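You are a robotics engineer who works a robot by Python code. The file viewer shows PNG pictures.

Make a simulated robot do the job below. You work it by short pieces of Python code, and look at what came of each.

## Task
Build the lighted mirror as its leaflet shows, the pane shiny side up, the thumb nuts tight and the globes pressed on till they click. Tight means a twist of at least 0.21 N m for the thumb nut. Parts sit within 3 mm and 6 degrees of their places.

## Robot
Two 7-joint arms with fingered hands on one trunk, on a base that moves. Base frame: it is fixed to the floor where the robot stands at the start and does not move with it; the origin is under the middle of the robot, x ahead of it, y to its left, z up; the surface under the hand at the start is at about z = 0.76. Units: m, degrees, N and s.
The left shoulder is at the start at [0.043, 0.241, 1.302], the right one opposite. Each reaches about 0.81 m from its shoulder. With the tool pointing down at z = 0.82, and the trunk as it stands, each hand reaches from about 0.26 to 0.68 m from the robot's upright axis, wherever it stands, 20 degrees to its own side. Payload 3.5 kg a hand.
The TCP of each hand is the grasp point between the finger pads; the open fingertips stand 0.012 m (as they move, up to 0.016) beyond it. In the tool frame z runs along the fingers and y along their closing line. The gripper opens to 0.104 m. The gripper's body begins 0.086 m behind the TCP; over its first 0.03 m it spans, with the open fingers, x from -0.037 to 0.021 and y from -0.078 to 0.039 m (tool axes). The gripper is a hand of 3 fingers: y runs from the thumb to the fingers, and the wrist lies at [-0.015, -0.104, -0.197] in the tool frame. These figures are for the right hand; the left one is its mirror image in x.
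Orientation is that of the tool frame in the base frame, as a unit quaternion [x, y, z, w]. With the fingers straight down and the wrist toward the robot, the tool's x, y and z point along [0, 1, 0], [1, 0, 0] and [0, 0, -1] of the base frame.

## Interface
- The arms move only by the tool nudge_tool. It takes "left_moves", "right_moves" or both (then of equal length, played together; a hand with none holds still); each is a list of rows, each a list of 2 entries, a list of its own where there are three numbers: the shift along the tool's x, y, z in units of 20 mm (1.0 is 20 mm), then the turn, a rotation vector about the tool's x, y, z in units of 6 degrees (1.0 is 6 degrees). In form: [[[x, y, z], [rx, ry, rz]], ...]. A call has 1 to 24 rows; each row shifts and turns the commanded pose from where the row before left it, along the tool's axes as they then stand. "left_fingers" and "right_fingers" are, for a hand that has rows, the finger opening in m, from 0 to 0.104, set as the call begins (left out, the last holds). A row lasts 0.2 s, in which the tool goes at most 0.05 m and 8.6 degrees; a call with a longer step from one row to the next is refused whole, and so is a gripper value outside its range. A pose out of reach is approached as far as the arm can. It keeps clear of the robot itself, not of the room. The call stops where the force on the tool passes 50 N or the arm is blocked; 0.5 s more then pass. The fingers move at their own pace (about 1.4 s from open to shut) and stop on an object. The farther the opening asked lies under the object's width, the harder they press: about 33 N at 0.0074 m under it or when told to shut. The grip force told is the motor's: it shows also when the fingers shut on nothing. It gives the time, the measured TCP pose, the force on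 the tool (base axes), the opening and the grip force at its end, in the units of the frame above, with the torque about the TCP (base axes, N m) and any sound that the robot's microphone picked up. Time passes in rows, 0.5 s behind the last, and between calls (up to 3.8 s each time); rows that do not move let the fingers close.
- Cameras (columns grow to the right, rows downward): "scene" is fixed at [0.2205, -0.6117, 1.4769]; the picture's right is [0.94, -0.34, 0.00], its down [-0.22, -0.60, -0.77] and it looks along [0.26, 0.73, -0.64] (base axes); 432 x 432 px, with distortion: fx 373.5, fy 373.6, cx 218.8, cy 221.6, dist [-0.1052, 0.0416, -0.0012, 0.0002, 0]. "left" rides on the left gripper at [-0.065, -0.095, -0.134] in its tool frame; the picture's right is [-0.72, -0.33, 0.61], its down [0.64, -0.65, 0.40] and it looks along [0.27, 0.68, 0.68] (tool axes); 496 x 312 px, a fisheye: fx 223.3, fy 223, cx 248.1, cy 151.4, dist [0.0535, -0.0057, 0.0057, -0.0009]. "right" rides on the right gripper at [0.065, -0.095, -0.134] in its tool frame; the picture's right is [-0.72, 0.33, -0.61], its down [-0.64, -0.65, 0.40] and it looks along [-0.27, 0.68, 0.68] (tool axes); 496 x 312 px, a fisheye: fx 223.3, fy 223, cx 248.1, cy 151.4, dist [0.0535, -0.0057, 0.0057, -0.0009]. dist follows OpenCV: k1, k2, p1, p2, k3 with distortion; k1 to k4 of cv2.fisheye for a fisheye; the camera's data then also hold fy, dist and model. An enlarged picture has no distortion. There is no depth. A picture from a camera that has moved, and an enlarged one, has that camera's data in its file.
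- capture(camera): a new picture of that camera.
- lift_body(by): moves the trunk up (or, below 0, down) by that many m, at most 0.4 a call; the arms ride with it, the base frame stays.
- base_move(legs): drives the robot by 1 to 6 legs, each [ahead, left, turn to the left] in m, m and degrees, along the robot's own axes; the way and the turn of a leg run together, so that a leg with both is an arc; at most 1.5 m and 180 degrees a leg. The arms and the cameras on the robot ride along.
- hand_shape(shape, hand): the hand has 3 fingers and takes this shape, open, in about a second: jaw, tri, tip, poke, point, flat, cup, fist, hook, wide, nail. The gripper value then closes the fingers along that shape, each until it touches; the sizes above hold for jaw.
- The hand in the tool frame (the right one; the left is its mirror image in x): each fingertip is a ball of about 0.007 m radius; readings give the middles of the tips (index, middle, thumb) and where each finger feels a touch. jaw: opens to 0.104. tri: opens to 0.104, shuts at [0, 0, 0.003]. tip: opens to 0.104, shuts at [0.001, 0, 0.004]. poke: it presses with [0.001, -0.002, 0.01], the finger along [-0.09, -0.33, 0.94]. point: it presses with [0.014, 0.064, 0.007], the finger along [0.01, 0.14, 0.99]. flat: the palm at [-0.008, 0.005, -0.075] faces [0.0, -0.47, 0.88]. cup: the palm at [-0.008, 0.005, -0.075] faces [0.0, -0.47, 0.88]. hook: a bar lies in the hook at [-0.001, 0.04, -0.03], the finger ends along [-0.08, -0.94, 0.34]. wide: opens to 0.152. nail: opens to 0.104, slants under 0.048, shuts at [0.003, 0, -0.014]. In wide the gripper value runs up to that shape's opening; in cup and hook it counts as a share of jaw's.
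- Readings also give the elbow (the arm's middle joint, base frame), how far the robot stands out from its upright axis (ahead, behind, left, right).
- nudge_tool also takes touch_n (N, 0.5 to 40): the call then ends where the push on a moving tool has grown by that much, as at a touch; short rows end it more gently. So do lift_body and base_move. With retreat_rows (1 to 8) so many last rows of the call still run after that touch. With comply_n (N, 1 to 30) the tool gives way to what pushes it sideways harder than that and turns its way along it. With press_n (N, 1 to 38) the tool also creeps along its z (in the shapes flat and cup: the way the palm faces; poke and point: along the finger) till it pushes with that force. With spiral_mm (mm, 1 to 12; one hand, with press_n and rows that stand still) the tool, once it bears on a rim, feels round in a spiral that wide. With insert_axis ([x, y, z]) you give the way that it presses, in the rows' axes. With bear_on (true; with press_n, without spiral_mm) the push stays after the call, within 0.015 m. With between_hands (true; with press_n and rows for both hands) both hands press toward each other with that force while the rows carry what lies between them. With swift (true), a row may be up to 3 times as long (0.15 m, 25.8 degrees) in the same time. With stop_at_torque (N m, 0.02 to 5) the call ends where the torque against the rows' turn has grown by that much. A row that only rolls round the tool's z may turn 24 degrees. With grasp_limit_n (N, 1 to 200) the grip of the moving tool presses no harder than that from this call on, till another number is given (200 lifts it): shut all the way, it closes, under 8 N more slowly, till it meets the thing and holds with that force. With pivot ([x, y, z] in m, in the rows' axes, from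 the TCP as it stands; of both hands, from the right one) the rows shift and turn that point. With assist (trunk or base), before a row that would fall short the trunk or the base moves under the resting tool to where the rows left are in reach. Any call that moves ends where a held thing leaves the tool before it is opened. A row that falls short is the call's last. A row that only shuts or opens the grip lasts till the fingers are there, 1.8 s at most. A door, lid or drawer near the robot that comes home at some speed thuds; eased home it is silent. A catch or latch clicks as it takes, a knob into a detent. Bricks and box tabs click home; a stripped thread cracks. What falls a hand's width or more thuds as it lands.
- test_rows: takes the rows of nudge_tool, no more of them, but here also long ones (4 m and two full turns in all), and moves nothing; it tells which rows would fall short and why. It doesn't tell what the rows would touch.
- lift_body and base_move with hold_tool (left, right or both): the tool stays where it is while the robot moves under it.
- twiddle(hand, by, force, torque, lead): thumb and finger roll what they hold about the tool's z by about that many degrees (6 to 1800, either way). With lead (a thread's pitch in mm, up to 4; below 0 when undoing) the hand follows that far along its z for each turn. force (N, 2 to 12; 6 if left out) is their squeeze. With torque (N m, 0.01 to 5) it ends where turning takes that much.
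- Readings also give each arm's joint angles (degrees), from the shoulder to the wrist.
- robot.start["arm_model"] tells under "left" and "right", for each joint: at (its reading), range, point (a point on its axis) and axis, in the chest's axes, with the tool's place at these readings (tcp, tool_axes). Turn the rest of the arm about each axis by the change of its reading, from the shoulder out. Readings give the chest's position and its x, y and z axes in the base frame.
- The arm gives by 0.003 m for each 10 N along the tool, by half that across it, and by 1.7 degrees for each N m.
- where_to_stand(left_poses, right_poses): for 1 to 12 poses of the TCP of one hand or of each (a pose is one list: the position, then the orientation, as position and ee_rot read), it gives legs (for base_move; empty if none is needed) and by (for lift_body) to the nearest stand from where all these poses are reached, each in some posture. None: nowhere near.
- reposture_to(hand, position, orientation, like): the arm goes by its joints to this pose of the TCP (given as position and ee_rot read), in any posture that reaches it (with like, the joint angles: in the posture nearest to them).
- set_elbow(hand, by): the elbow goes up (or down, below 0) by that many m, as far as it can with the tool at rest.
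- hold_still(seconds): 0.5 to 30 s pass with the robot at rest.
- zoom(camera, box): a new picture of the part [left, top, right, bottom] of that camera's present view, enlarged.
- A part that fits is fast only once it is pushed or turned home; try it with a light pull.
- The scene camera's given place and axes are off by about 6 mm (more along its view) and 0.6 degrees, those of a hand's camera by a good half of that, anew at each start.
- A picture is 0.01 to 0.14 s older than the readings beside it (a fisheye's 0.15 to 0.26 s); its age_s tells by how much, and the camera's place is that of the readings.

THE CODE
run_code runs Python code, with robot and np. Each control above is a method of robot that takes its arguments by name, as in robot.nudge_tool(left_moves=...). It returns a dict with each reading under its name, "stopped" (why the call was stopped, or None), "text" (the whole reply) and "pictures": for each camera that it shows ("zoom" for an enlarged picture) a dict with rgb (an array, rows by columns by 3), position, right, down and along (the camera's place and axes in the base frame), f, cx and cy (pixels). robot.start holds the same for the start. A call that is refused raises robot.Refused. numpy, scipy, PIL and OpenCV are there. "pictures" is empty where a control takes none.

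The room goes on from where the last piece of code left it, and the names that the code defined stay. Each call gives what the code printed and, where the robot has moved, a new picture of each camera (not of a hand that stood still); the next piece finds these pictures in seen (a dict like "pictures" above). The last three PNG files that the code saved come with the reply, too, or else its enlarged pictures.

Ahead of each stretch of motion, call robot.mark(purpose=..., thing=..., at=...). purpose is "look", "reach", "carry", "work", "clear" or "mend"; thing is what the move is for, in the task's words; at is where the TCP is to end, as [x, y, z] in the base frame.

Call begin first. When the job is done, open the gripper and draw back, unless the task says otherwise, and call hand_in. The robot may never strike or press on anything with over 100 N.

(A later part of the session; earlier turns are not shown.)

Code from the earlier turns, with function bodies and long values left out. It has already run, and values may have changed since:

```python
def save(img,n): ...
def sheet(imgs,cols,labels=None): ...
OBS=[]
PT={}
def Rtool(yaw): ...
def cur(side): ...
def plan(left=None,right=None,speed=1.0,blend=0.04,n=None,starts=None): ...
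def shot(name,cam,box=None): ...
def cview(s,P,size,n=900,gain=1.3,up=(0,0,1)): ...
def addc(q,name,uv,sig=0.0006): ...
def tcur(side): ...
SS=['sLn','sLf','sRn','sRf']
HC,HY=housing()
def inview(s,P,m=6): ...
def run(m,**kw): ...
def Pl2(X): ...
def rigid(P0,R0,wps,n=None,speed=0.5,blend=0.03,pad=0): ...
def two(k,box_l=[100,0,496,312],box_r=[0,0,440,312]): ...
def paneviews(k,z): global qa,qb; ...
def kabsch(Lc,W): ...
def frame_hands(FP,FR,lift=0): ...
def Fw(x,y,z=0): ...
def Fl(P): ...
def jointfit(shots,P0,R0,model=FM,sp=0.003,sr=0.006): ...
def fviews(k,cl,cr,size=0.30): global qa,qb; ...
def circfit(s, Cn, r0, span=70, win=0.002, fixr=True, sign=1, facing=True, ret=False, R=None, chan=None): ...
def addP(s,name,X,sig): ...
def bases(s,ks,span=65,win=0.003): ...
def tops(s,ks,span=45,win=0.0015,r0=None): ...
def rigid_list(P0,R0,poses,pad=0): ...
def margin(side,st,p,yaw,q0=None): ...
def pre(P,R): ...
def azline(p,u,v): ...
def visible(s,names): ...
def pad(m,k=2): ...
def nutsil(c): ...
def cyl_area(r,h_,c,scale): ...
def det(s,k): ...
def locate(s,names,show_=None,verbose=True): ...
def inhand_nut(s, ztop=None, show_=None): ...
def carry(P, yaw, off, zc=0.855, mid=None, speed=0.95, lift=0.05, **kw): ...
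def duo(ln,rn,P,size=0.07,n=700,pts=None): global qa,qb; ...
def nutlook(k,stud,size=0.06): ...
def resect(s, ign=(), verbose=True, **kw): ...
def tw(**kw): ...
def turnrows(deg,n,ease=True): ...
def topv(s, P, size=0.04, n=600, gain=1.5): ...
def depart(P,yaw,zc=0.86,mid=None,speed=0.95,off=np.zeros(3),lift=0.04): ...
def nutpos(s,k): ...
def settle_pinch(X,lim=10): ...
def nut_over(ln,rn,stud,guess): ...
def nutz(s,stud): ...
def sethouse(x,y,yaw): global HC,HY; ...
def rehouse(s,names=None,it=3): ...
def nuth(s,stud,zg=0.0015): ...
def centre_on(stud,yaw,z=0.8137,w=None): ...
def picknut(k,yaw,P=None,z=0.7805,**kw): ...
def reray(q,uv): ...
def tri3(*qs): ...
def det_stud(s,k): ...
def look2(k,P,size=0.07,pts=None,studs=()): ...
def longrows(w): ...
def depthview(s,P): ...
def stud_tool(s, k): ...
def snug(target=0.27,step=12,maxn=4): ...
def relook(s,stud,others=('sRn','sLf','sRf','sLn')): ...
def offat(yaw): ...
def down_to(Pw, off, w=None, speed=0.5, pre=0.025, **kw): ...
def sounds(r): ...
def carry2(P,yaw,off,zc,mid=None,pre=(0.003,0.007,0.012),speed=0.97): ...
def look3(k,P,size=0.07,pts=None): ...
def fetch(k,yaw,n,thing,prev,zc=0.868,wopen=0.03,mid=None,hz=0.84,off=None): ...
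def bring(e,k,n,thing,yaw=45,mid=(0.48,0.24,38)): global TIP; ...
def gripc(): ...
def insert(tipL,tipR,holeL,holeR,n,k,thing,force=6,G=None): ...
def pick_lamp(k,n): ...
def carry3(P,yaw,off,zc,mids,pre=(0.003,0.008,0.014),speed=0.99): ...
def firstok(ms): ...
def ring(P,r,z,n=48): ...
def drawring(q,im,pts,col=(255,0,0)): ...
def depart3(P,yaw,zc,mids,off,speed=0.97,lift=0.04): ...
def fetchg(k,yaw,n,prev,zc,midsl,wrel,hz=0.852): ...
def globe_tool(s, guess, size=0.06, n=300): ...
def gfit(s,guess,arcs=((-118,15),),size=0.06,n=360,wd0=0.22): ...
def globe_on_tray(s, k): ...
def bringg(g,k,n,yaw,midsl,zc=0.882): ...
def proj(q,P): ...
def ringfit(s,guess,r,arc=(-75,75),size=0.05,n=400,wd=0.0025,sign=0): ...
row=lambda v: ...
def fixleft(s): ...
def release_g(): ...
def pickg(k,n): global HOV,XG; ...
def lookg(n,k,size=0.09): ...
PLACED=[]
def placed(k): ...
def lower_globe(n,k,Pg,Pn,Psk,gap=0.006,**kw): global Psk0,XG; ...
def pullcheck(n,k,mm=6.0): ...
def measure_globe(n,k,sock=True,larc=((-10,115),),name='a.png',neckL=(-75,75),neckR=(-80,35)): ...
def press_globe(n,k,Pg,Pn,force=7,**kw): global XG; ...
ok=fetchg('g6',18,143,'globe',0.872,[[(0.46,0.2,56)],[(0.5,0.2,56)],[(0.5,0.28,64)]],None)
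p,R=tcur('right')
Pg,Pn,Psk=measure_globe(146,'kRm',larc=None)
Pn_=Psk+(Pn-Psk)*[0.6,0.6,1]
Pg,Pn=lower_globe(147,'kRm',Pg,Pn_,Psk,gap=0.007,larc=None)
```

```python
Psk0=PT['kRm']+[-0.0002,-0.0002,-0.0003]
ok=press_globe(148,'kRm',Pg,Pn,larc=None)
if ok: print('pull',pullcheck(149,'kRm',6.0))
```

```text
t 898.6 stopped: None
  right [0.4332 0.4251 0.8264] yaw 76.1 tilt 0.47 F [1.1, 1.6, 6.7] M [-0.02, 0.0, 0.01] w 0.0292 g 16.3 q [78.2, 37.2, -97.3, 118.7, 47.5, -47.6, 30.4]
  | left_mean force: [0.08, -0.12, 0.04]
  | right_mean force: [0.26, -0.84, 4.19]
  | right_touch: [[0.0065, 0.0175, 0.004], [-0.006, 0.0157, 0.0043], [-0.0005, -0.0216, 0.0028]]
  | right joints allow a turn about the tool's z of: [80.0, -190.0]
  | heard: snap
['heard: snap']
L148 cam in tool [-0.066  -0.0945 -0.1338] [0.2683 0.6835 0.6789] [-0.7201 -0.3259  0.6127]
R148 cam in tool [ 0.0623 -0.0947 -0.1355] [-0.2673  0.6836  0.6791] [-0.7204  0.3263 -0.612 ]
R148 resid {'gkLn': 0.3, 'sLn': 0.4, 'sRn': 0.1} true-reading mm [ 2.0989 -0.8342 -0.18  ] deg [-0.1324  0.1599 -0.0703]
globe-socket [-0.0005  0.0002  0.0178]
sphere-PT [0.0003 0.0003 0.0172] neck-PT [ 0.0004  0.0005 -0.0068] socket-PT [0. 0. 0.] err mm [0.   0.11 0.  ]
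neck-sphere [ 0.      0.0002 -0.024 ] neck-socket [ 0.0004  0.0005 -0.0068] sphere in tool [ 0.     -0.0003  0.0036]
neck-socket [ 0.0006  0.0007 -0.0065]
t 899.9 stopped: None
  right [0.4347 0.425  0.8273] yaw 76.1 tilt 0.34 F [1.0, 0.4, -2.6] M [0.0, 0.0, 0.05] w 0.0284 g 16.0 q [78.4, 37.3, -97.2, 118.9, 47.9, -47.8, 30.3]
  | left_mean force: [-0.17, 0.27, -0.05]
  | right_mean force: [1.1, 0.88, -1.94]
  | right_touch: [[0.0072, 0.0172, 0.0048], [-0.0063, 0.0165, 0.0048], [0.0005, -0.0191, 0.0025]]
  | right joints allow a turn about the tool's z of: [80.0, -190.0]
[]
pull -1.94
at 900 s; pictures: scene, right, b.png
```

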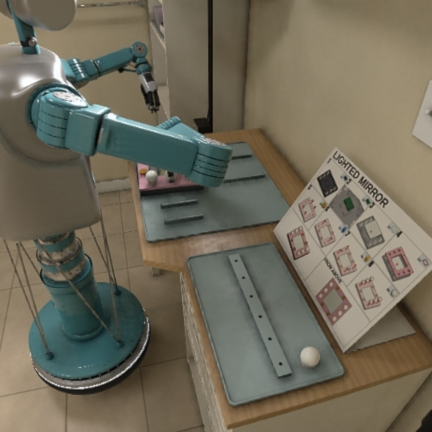

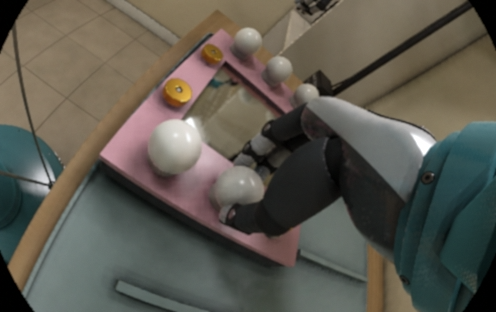

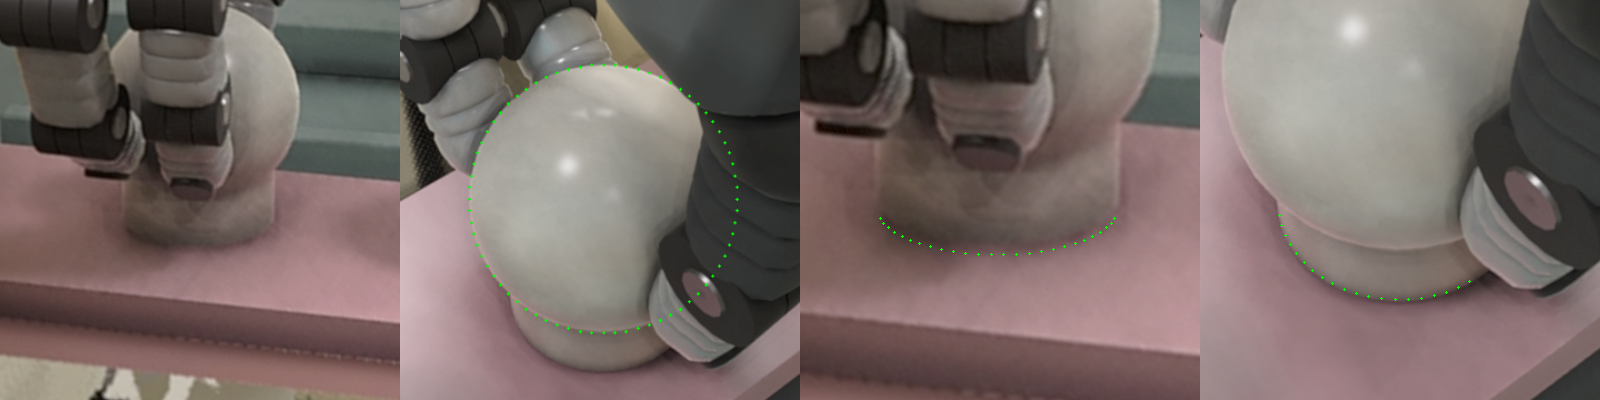

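```python
placed('kRm'); release_g()
ok=fetchg('g5',-12,150,'globe',0.874,[[(0.5,0.15,42)],[(0.52,0.2,50)]],None)
p,R=tcur('right')
if ok and np.abs((R.T@(PT['g5']-p))[:2]).max()<0.012 and any(o[0]=='R150' and o[1]=='g5' for o in OBS): pickg('g5',150)
```

```text
t 901.0 stopped: None
  right [0.4334 0.4251 0.8252] yaw 76.1 tilt 0.26 F [0.1, 0.0, -0.5] M [-0.02, -0.01, -0.01] w 0.0484 g 0.0 q [78.2, 37.1, -97.2, 118.7, 47.6, -47.9, 30.5]
  | left_mean force: [0.07, -0.13, -0.11]
  | right_mean force: [0.97, -0.07, 0.84]
  | right joints allow a turn about the tool's z of: [80.0, -190.0]
0 20 every row is in reach right fingertips at the last pose, as now bent (base frame): [[0.577, -0.295, 0.845], [0
t 905.6 stopped: None
  right [ 0.5443 -0.2963  0.8526] yaw -12.2 tilt 0.36 F [-0.5, 0.3, -0.3] M [-0.02, 0.02, -0.02] w 0.0576 g 0.0 q [86.0, 97.7, -108.6, 62.2, 125.5, -28.8, -27.0]
  | right joints allow a turn about the tool's z of: [0.0, 0.0]
R150 cam in tool [ 0.0648 -0.0949 -0.1364] [-0.2687  0.684   0.6782] [-0.7193  0.3258 -0.6136]
R150 resid {'g5': 0.0} true-reading mm [-0.329   2.6981  0.5265] deg [ 0.1803  0.1496 -0.1088]
in tool [-0.0028  0.0021  0.0632]
t 906.9 stopped: None
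  right [ 0.5396 -0.2999  0.7933] yaw -12.3 tilt 0.47 F [0.1, 0.2, -0.3] M [0.0, 0.0, 0.0] w 0.0576 g 0.1 q [85.1, 89.8, -125.6, 54.6, 161.7, -20.4, -53.3]
  | right joints allow a turn about the tool's z of: [0.0, 0.0]
R151 cam in tool [ 0.0659 -0.0935 -0.1359] [-0.2682  0.683   0.6794] [-0.7211  0.3253 -0.6117]
fit 1.0 globe-PT [-0.0017  0.0006  0.    ]
[0.0012 0.0025 0.0031]
t 908.6 stopped: None
  right [ 0.5395 -0.2998  0.7936] yaw -12.3 tilt 0.36 F [-0.5, 0.1, 0.0] M [-0.01, 0.04, -0.01] w 0.0306 g 16.1 q [85.1, 89.9, -125.5, 54.6, 161.5, -20.4, -53.1]
  | left_mean force: [-0.16, 0.04, -0.11]
  | right_mean force: [-0.01, -0.07, 0.12]
  | right_touch: [[0.0086, 0.0172, 0.0033], [-0.0076, 0.0148, 0.0037], [0.0019, -0.0204, 0.0025]]
  | right joints allow a turn about the tool's z of: [0.0, 0.0]
[[0.0092, 0.021, 0.004], [-0.0096, 0.0197, 0.0048], [0.0017, -0.025, 0.0029]]
R152 cam in tool [ 0.0661 -0.0936 -0.1357] [-0.2686  0.6841  0.6781] [-0.7209  0.3242 -0.6126]
fit 0.93 globe-PT [-0.0038  0.0021  0.    ]
[0.002  0.0001 0.0034]
at 909 s; pictures: scene, right, b.png, a.png
```

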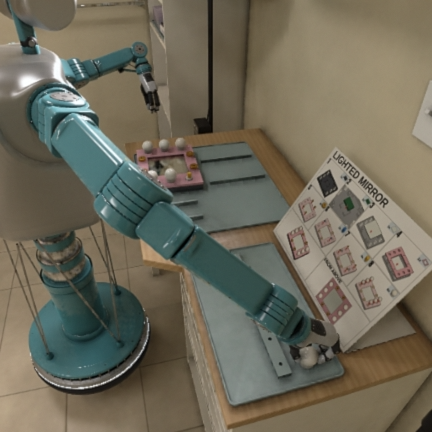

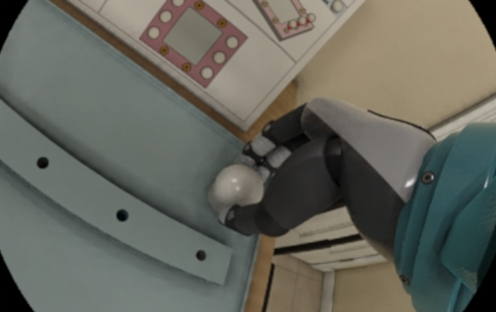

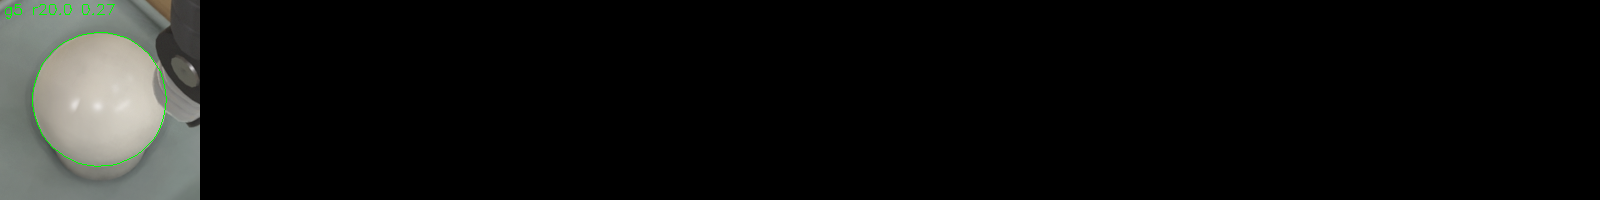

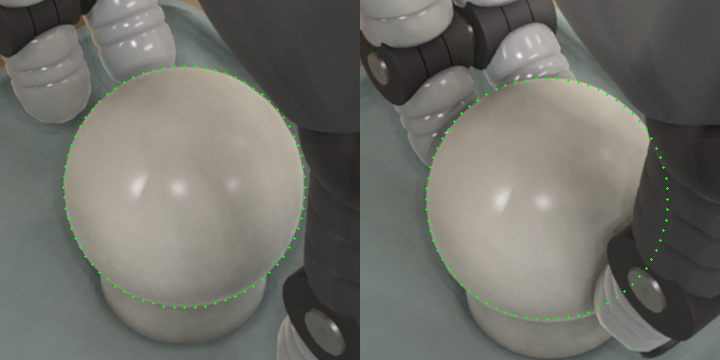

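```python
XG=np.array([0.0008,0.0,0.0035])
bringg('g5','kRf',153,74,[[(0.52,0.15,46)],[(0.53,0.2,52)]],zc=0.876)
Pg,Pn,Psk=measure_globe(153,'kRf',larc=None)
```

```text
0 22 every row is in reach right fingertips at the last pose, as now bent (base frame): [[0.492, 0.441, 0.852], [0.
t 913.3 stopped: None
  right [0.496  0.4195 0.8554] yaw 74.0 tilt 0.34 F [-0.3, -1.0, 0.1] M [-0.02, -0.01, 0.02] w 0.0289 g 15.8 q [79.7, 38.7, -89.7, 110.5, 61.9, -48.2, 16.7]
  | right_touch: [[0.0082, 0.0176, 0.0038], [-0.0073, 0.0153, 0.0046], [0.0013, -0.0203, 0.0034]]
  | right joints allow a turn about the tool's z of: [150.0, -180.0]
L153 cam in tool [-0.0663 -0.0945 -0.1336] [0.2693 0.6837 0.6782] [-0.719  -0.3258  0.614 ]
R153 cam in tool [ 0.0635 -0.0947 -0.1369] [-0.268   0.6829  0.6795] [-0.7198  0.3269 -0.6124]
R153 resid {'gkLf': 0.2, 'gkRm': 1.3, 'sLn': 0.2, 'sLf': 0.3, 'sRn': 0.5, 'gkLn': 0.3, 'gkRn': 1.8} true-reading mm [ 1.4383 -1.8944  1.2952] deg [-0.2184  0.1799  0.0708]
globe-socket [0.0006 0.003  0.0478]
sphere-PT [-0.0011  0.0031  0.0484] neck-PT [-0.0008  0.003   0.0244] socket-PT [ 0.0004  0.0002 -0.0005] err mm [0.   0.05 0.19]
neck-sphere [ 0.0004 -0.0001 -0.024 ] neck-socket [-0.0012  0.0027  0.0249] sphere in tool [ 0.0025 -0.0004  0.0029]
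at 913 s; pictures: scene, right, a.png
```

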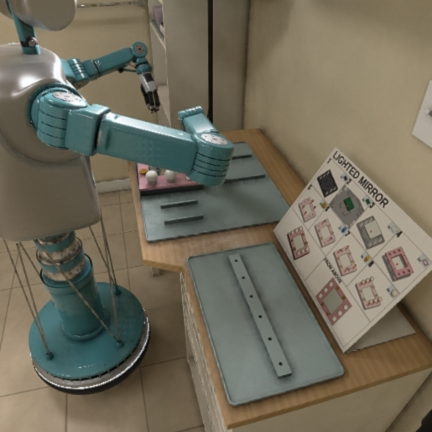

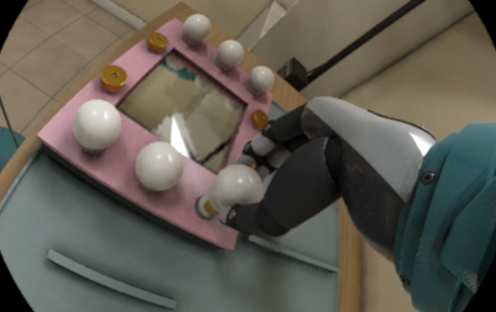

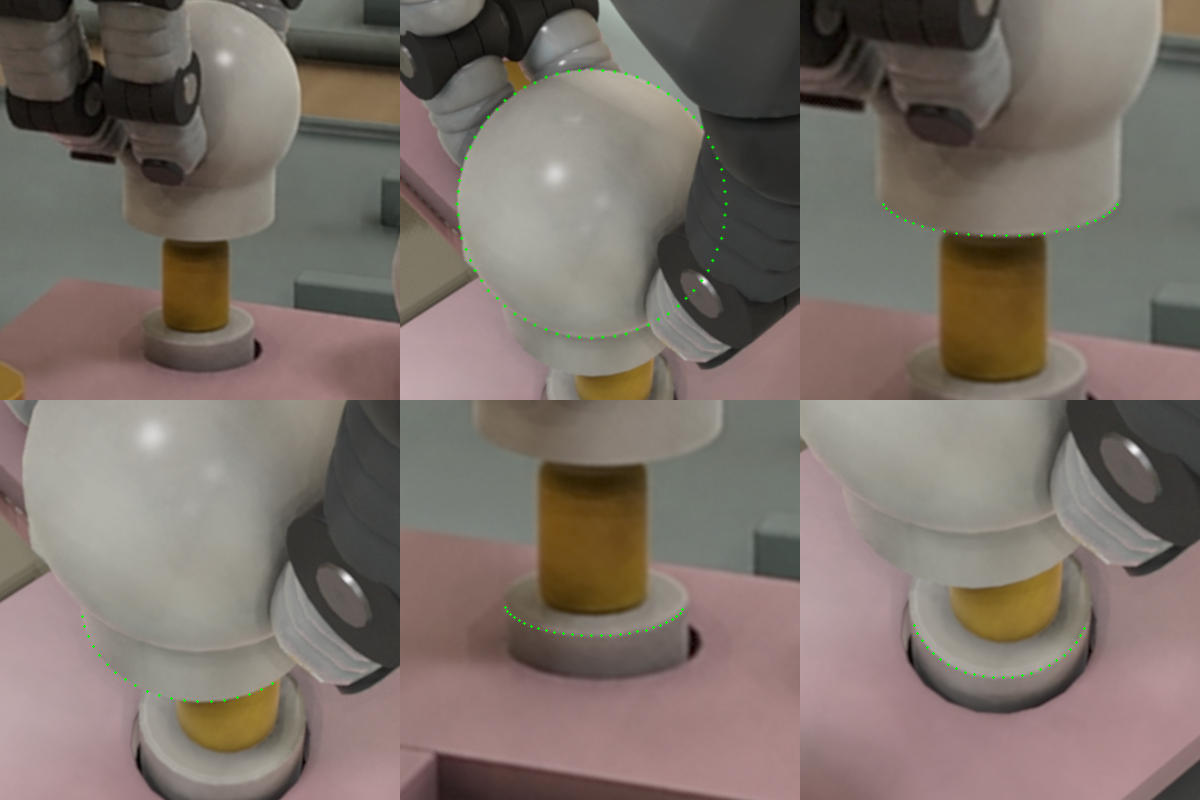

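```python
Pn_=Psk+(Pn-Psk)*[0.5,0.5,1]
Pg,Pn=lower_globe(154,'kRf',Pg,Pn_,Psk,gap=0.007,larc=None)
duo('L154','R154',PT['kRf']+[0,0,0.002],0.05,pts={'s':PT['kRf']})
```

```text
t 914.5 stopped: None
  right [0.4959 0.4165 0.8395] yaw 74.0 tilt 0.34 F [-0.5, 0.1, -1.0] M [-0.02, 0.02, -0.01] w 0.0289 g 15.9 q [77.6, 38.9, -90.3, 109.6, 59.9, -46.5, 16.3]
  | right_touch: [[0.0083, 0.0172, 0.0046], [-0.0065, 0.0138, 0.0048], [0.0021, -0.0203, 0.0037]]
  | right joints allow a turn about the tool's z of: [150.0, -170.0]
L154 cam in tool [-0.0663 -0.0946 -0.1336] [0.2693 0.6837 0.6782] [-0.719  -0.3257  0.6139]
R154 cam in tool [ 0.0647 -0.0965 -0.1348] [-0.2692  0.6847  0.6773] [-0.7191  0.325  -0.6143]
R154 resid {'sLn': 0.2, 'sLf': 0.3, 'sRn': 0.7, 'gkLn': 0.2, 'gkRn': 1.3, 'gkRm': 0.8} true-reading mm [ 1.5139 -1.5518  0.8967] deg [-0.0342  0.0555 -0.0007]
globe-socket [-0.0012  0.0004  0.0321]
sphere-PT [-0.0018  0.0004  0.0322] neck-PT [-0.0014  0.0006  0.0082] socket-PT [0. 0. 0.] err mm [0.   0.04 0.  ]
neck-sphere [ 0.0004  0.0002 -0.024 ] neck-socket [-0.0014  0.0006  0.0082] sphere in tool [ 0.0031 -0.0006  0.0029]
neck-socket [-0.0018  0.0004  0.0086]
at 915 s; pictures: scene, right, a.png
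```

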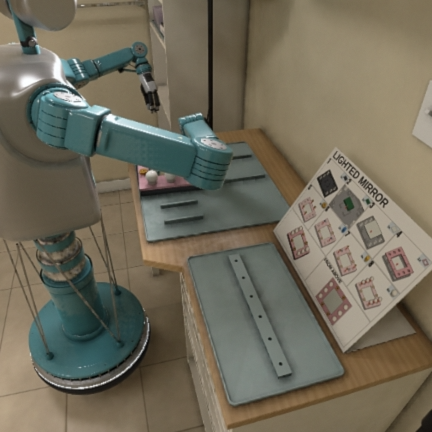

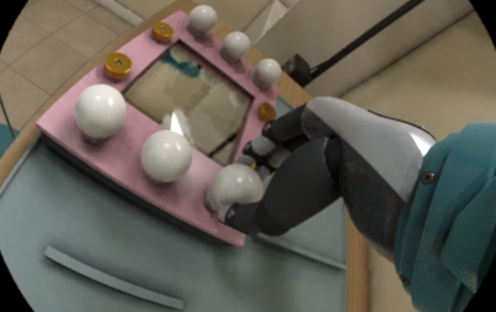

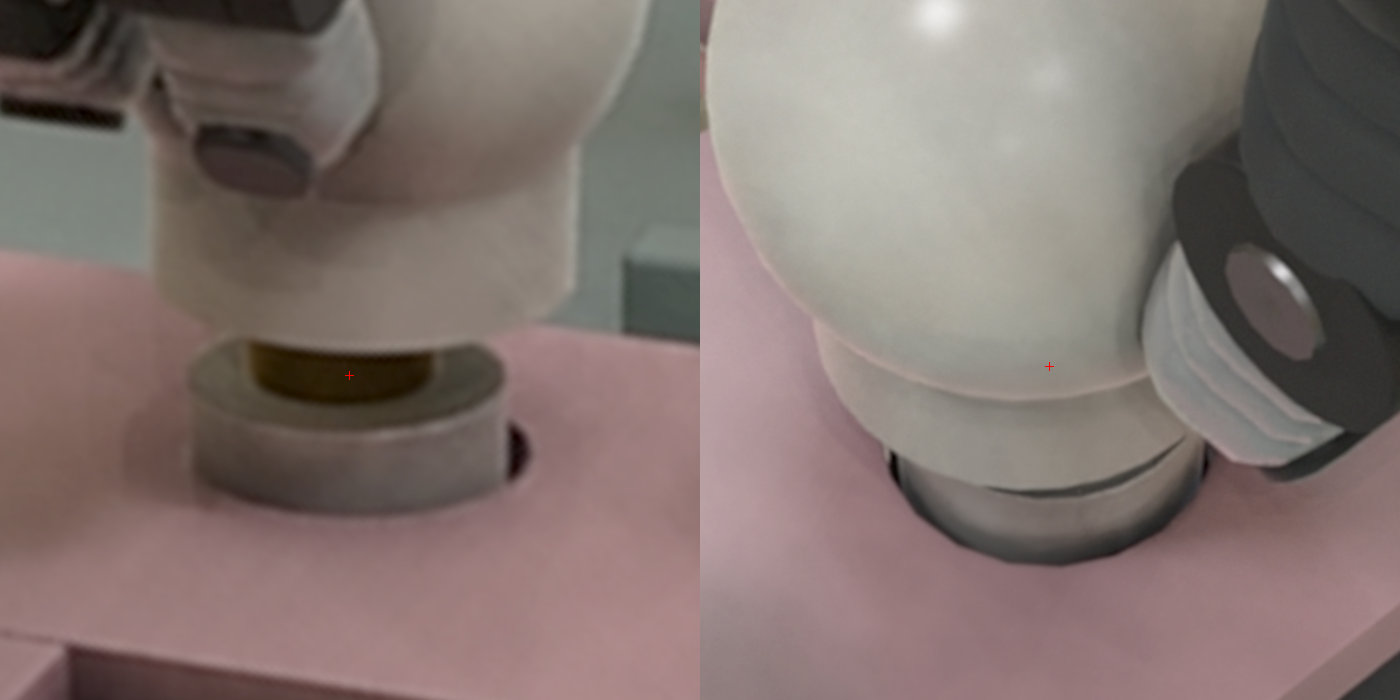

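```python
Psk0=PT['kRf']+[0.0001,0.0,-0.0003]
ok=press_globe(155,'kRf',Pg,Pn,larc=None)
if ok: print('pull',pullcheck(156,'kRf',7.0))
```

```text
t 916.9 stopped: None
  right [0.4981 0.4156 0.826 ] yaw 74.0 tilt 0.23 F [-0.1, 0.1, 6.5] M [0.02, 0.01, -0.01] w 0.0289 g 15.9 q [76.3, 38.4, -90.7, 107.8, 59.2, -45.4, 15.4]
  | left_mean force: [-0.09, 0.05, -0.05]
  | right_mean force: [0.04, -0.02, 3.89]
  | right_touch: [[0.0075, 0.0169, 0.0043], [-0.0075, 0.0135, 0.0036], [0.0018, -0.0197, 0.0029]]
  | right joints allow a turn about the tool's z of: [160.0, -170.0]
  | heard: snap
['heard: snap']
L155 cam in tool [-0.0663 -0.0946 -0.1336] [0.2694 0.6839 0.6781] [-0.7189 -0.3257  0.6141]
R155 cam in tool [ 0.0643 -0.0948 -0.1359] [-0.2692  0.6833  0.6787] [-0.7182  0.3271 -0.6141]
R155 resid {'sLn': 0.1, 'sLf': 0.3, 'sRn': 0.6, 'gkLf': 0.2, 'gkLn': 0.3, 'gkRn': 1.5, 'gkRm': 1.0} true-reading mm [ 0.7482 -1.3743  0.1923] deg [-0.2022  0.0492  0.0557]
globe-socket [-0.0003 -0.0004  0.018 ]
sphere-PT [0.0008 0.0005 0.0172] neck-PT [ 0.0008  0.0006 -0.0068] socket-PT [0. 0. 0.] err mm [0.   0.14 0.  ]
neck-sphere [-0.0001  0.0002 -0.024 ] neck-socket [ 0.0008  0.0006 -0.0068] sphere in tool [0.0022 0.0005 0.0036]
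neck-socket [ 0.0007  0.0006 -0.0065]
t 918.4 stopped: None
  right [0.4979 0.4162 0.8272] yaw 74.1 tilt 0.26 F [0.3, 1.0, -2.7] M [0.0, 0.0, -0.04] w 0.0286 g 15.9 q [76.4, 38.4, -90.6, 108.0, 59.4, -45.7, 15.5]
  | left_mean force: [0.18, -0.09, -0.29]
  | right_mean force: [-0.01, 1.32, -3.55]
  | right_touch: [[0.0082, 0.0164, 0.0043], [-0.0084, 0.0144, 0.0038], [0.0023, -0.0199, 0.0025]]
  | right joints allow a turn about the tool's z of: [150.0, -170.0]
[]
pull -3.55
at 918 s; pictures: scene, right, b.png
```

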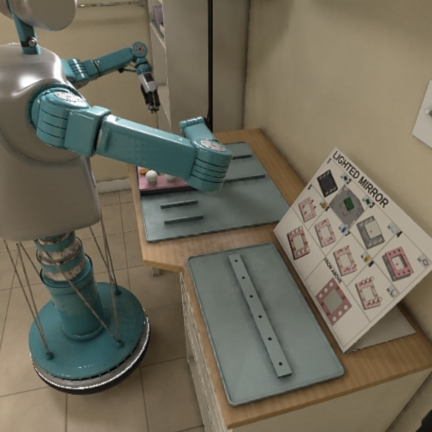

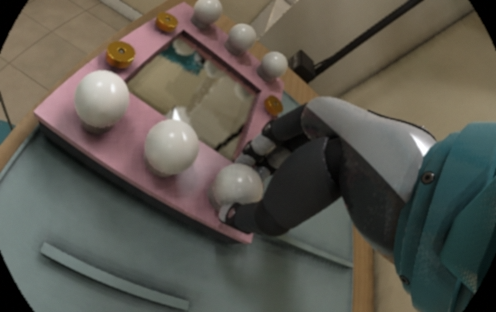

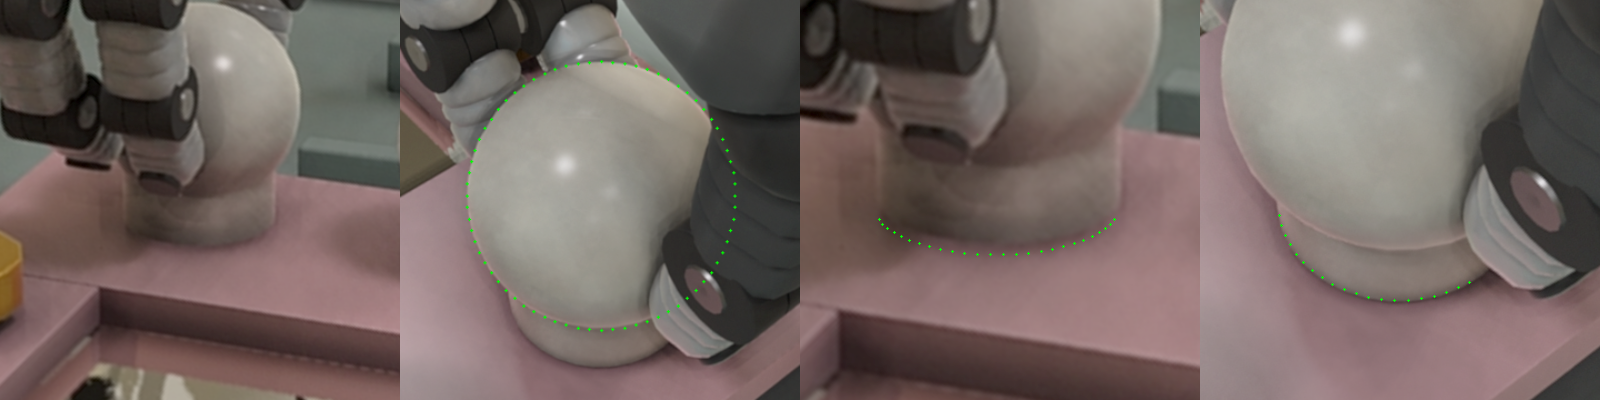

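```python
placed('kRf'); release_g()
p0,R0=cur('right'); l0,L0=cur('left')
m=pad(plan(right=[((p0[0],p0[1],0.885),R0),((0.47,0.31,0.94),Rtool(72))],left=[(l0+[-0.01,0.01,0.06],L0)],speed=0.8,blend=0.03),1)
print(robot.test_rows(**m)['text'][:120])
robot.mark(purpose='clear',thing='lighted mirror',at=[0.47,0.31,0.94])
r=run(m,right_fingers=0.08,left_fingers=0.08)
shot('R157','right'); shot('L157','left',[100,0,400,220]); shot('S157','scene',[115,125,225,205])
for s in ('R157','L157'):
    for it in range(2):
        for st in SS:
            c,uv,im=det_stud(s,st)
            if uv is not None: addc(c,st,uv,0.001)
        for g in PLACED:
            if inview(s,PT[g]):
                ok,c,uv,h,sg,info=det(s,g)
                if ok: addc(c,g,uv,0.001)
        resect(s,verbose=it==1)
C0=np.array([HC[0],HC[1],0.805])
save(sheet([cview('R157',C0,0.36,780)['rgb'],cview('L157',C0,0.34,780)['rgb']],2),'a.png')
save(cview('S157',C0,0.36,800)['rgb'],'b.png')
```

```text
t 919.5 stopped: None
  right [0.4962 0.4136 0.8261] yaw 74.1 tilt 0.32 F [-0.1, -0.9, 0.1] M [-0.03, -0.01, 0.01] w 0.0496 g 0.0 q [76.3, 38.5, -90.6, 108.0, 59.3, -45.7, 15.4]
  | left_mean force: [-0.05, 0.16, -0.01]
  | right_mean force: [1.01, 0.88, -0.14]
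  | right joints allow a turn about the tool's z of: [150.0, -170.0]
every row is in reach
left fingertips at the last pose, as now bent (base frame): [[0.448, 0.843, 0.938], [0.465, 0.847,
t 921.3 stopped: None
  left [0.4513 0.8594 0.9434] yaw -74.8 tilt 0.16 F [0.0, 0.1, 0.5] M [0.06, -0.01, 0.02] w 0.0818 g 0.2 q [65.0, 47.8, -29.1, 63.0, 91.6, -104.6, -80.5]
  right [0.4703 0.31   0.9417] yaw 72.2 tilt 0.57 F [0.2, 0.2, 0.6] M [0.01, -0.01, -0.03] w 0.0804 g 0.2 q [87.1, 62.6, -83.9, 130.9, 75.4, -53.8, 12.0]
  | left joints allow a turn about the tool's z of: [80.0, -240.0]
  | right joints allow a turn about the tool's z of: [130.0, -200.0]
R157 cam in tool [ 0.0634 -0.0951 -0.1372] [-0.2654  0.6845  0.679 ] [-0.7198  0.3279 -0.6119]
L157 cam in tool [-0.0659 -0.0962 -0.1325] [0.2676 0.6827 0.6799] [-0.7215 -0.3257  0.611 ]
R157 resid {'gkLn': 0.4, 'sLn': 0.2, 'sLf': 0.3, 'sRn': 0.5, 'sRf': 0.5, 'gkLf': 0.5, 'gkRn': 0.7} true-reading mm [ 1.211   1.0346 -0.2493] deg [-0.0102  0.069   0.0781]
L157 resid {'sLn': 0.3, 'sLf': 0.2, 'sRn': 0.5, 'sRf': 0.9, 'gkLf': 0.7, 'gkLm': 0.7, 'gkLn': 0.5, 'gkRn': 0.4, 'gkRm': 0.3, 'gkRf': 0.7} true-reading mm [ 0.2139  0.3101 -1.1321] deg [0.1629 0.1098 0.0756]
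at 921 s; pictures: scene, right, left, a.png, b.png
```

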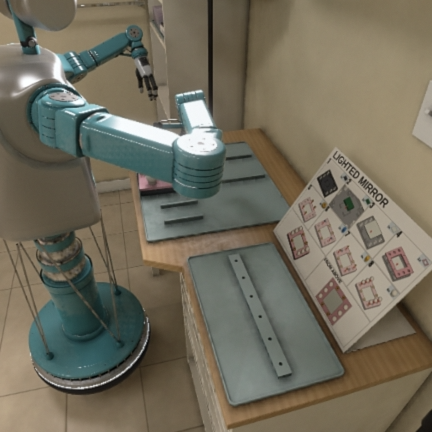

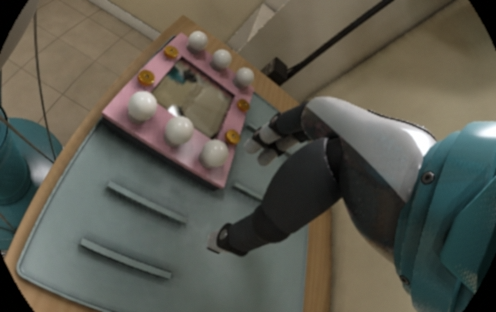

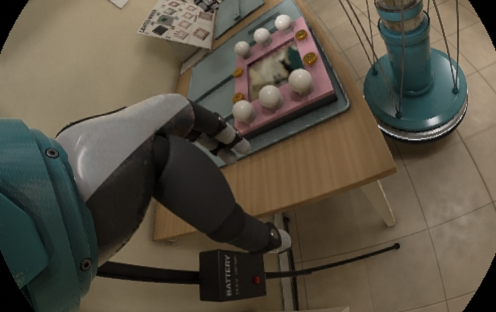

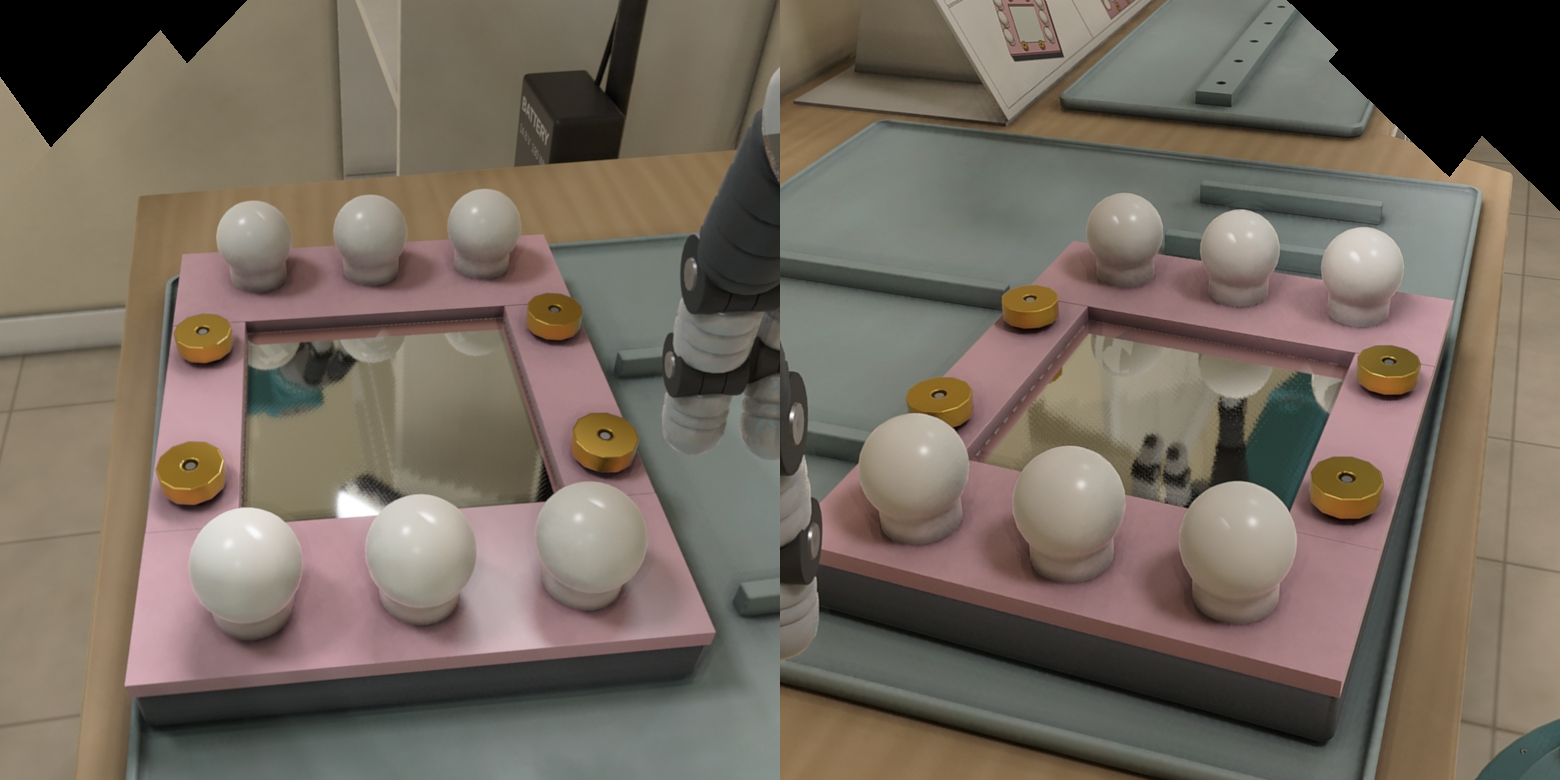

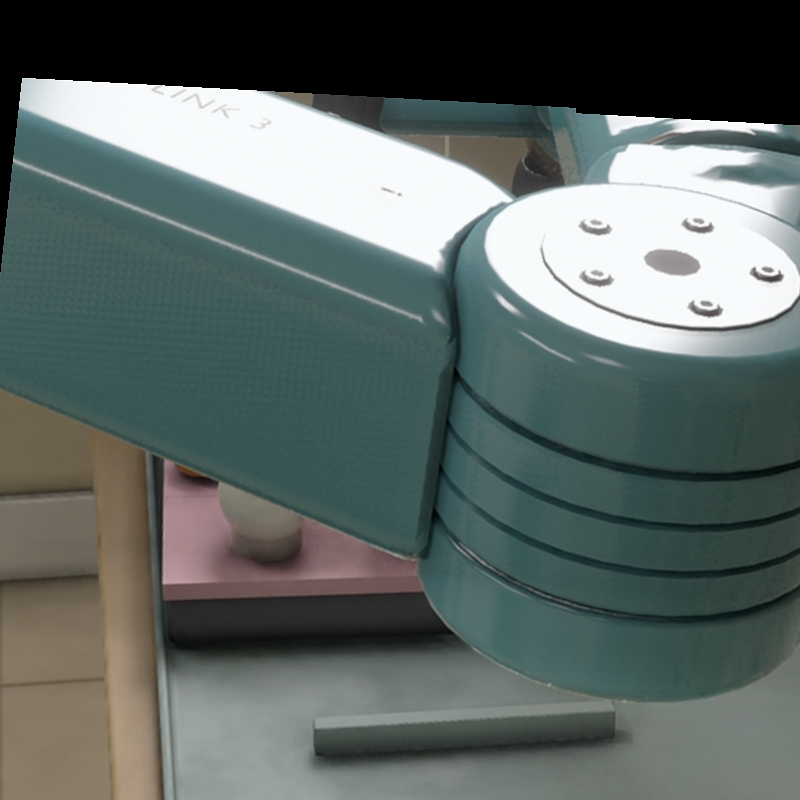

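Request:
hand_in()

```text
Handed in.
```

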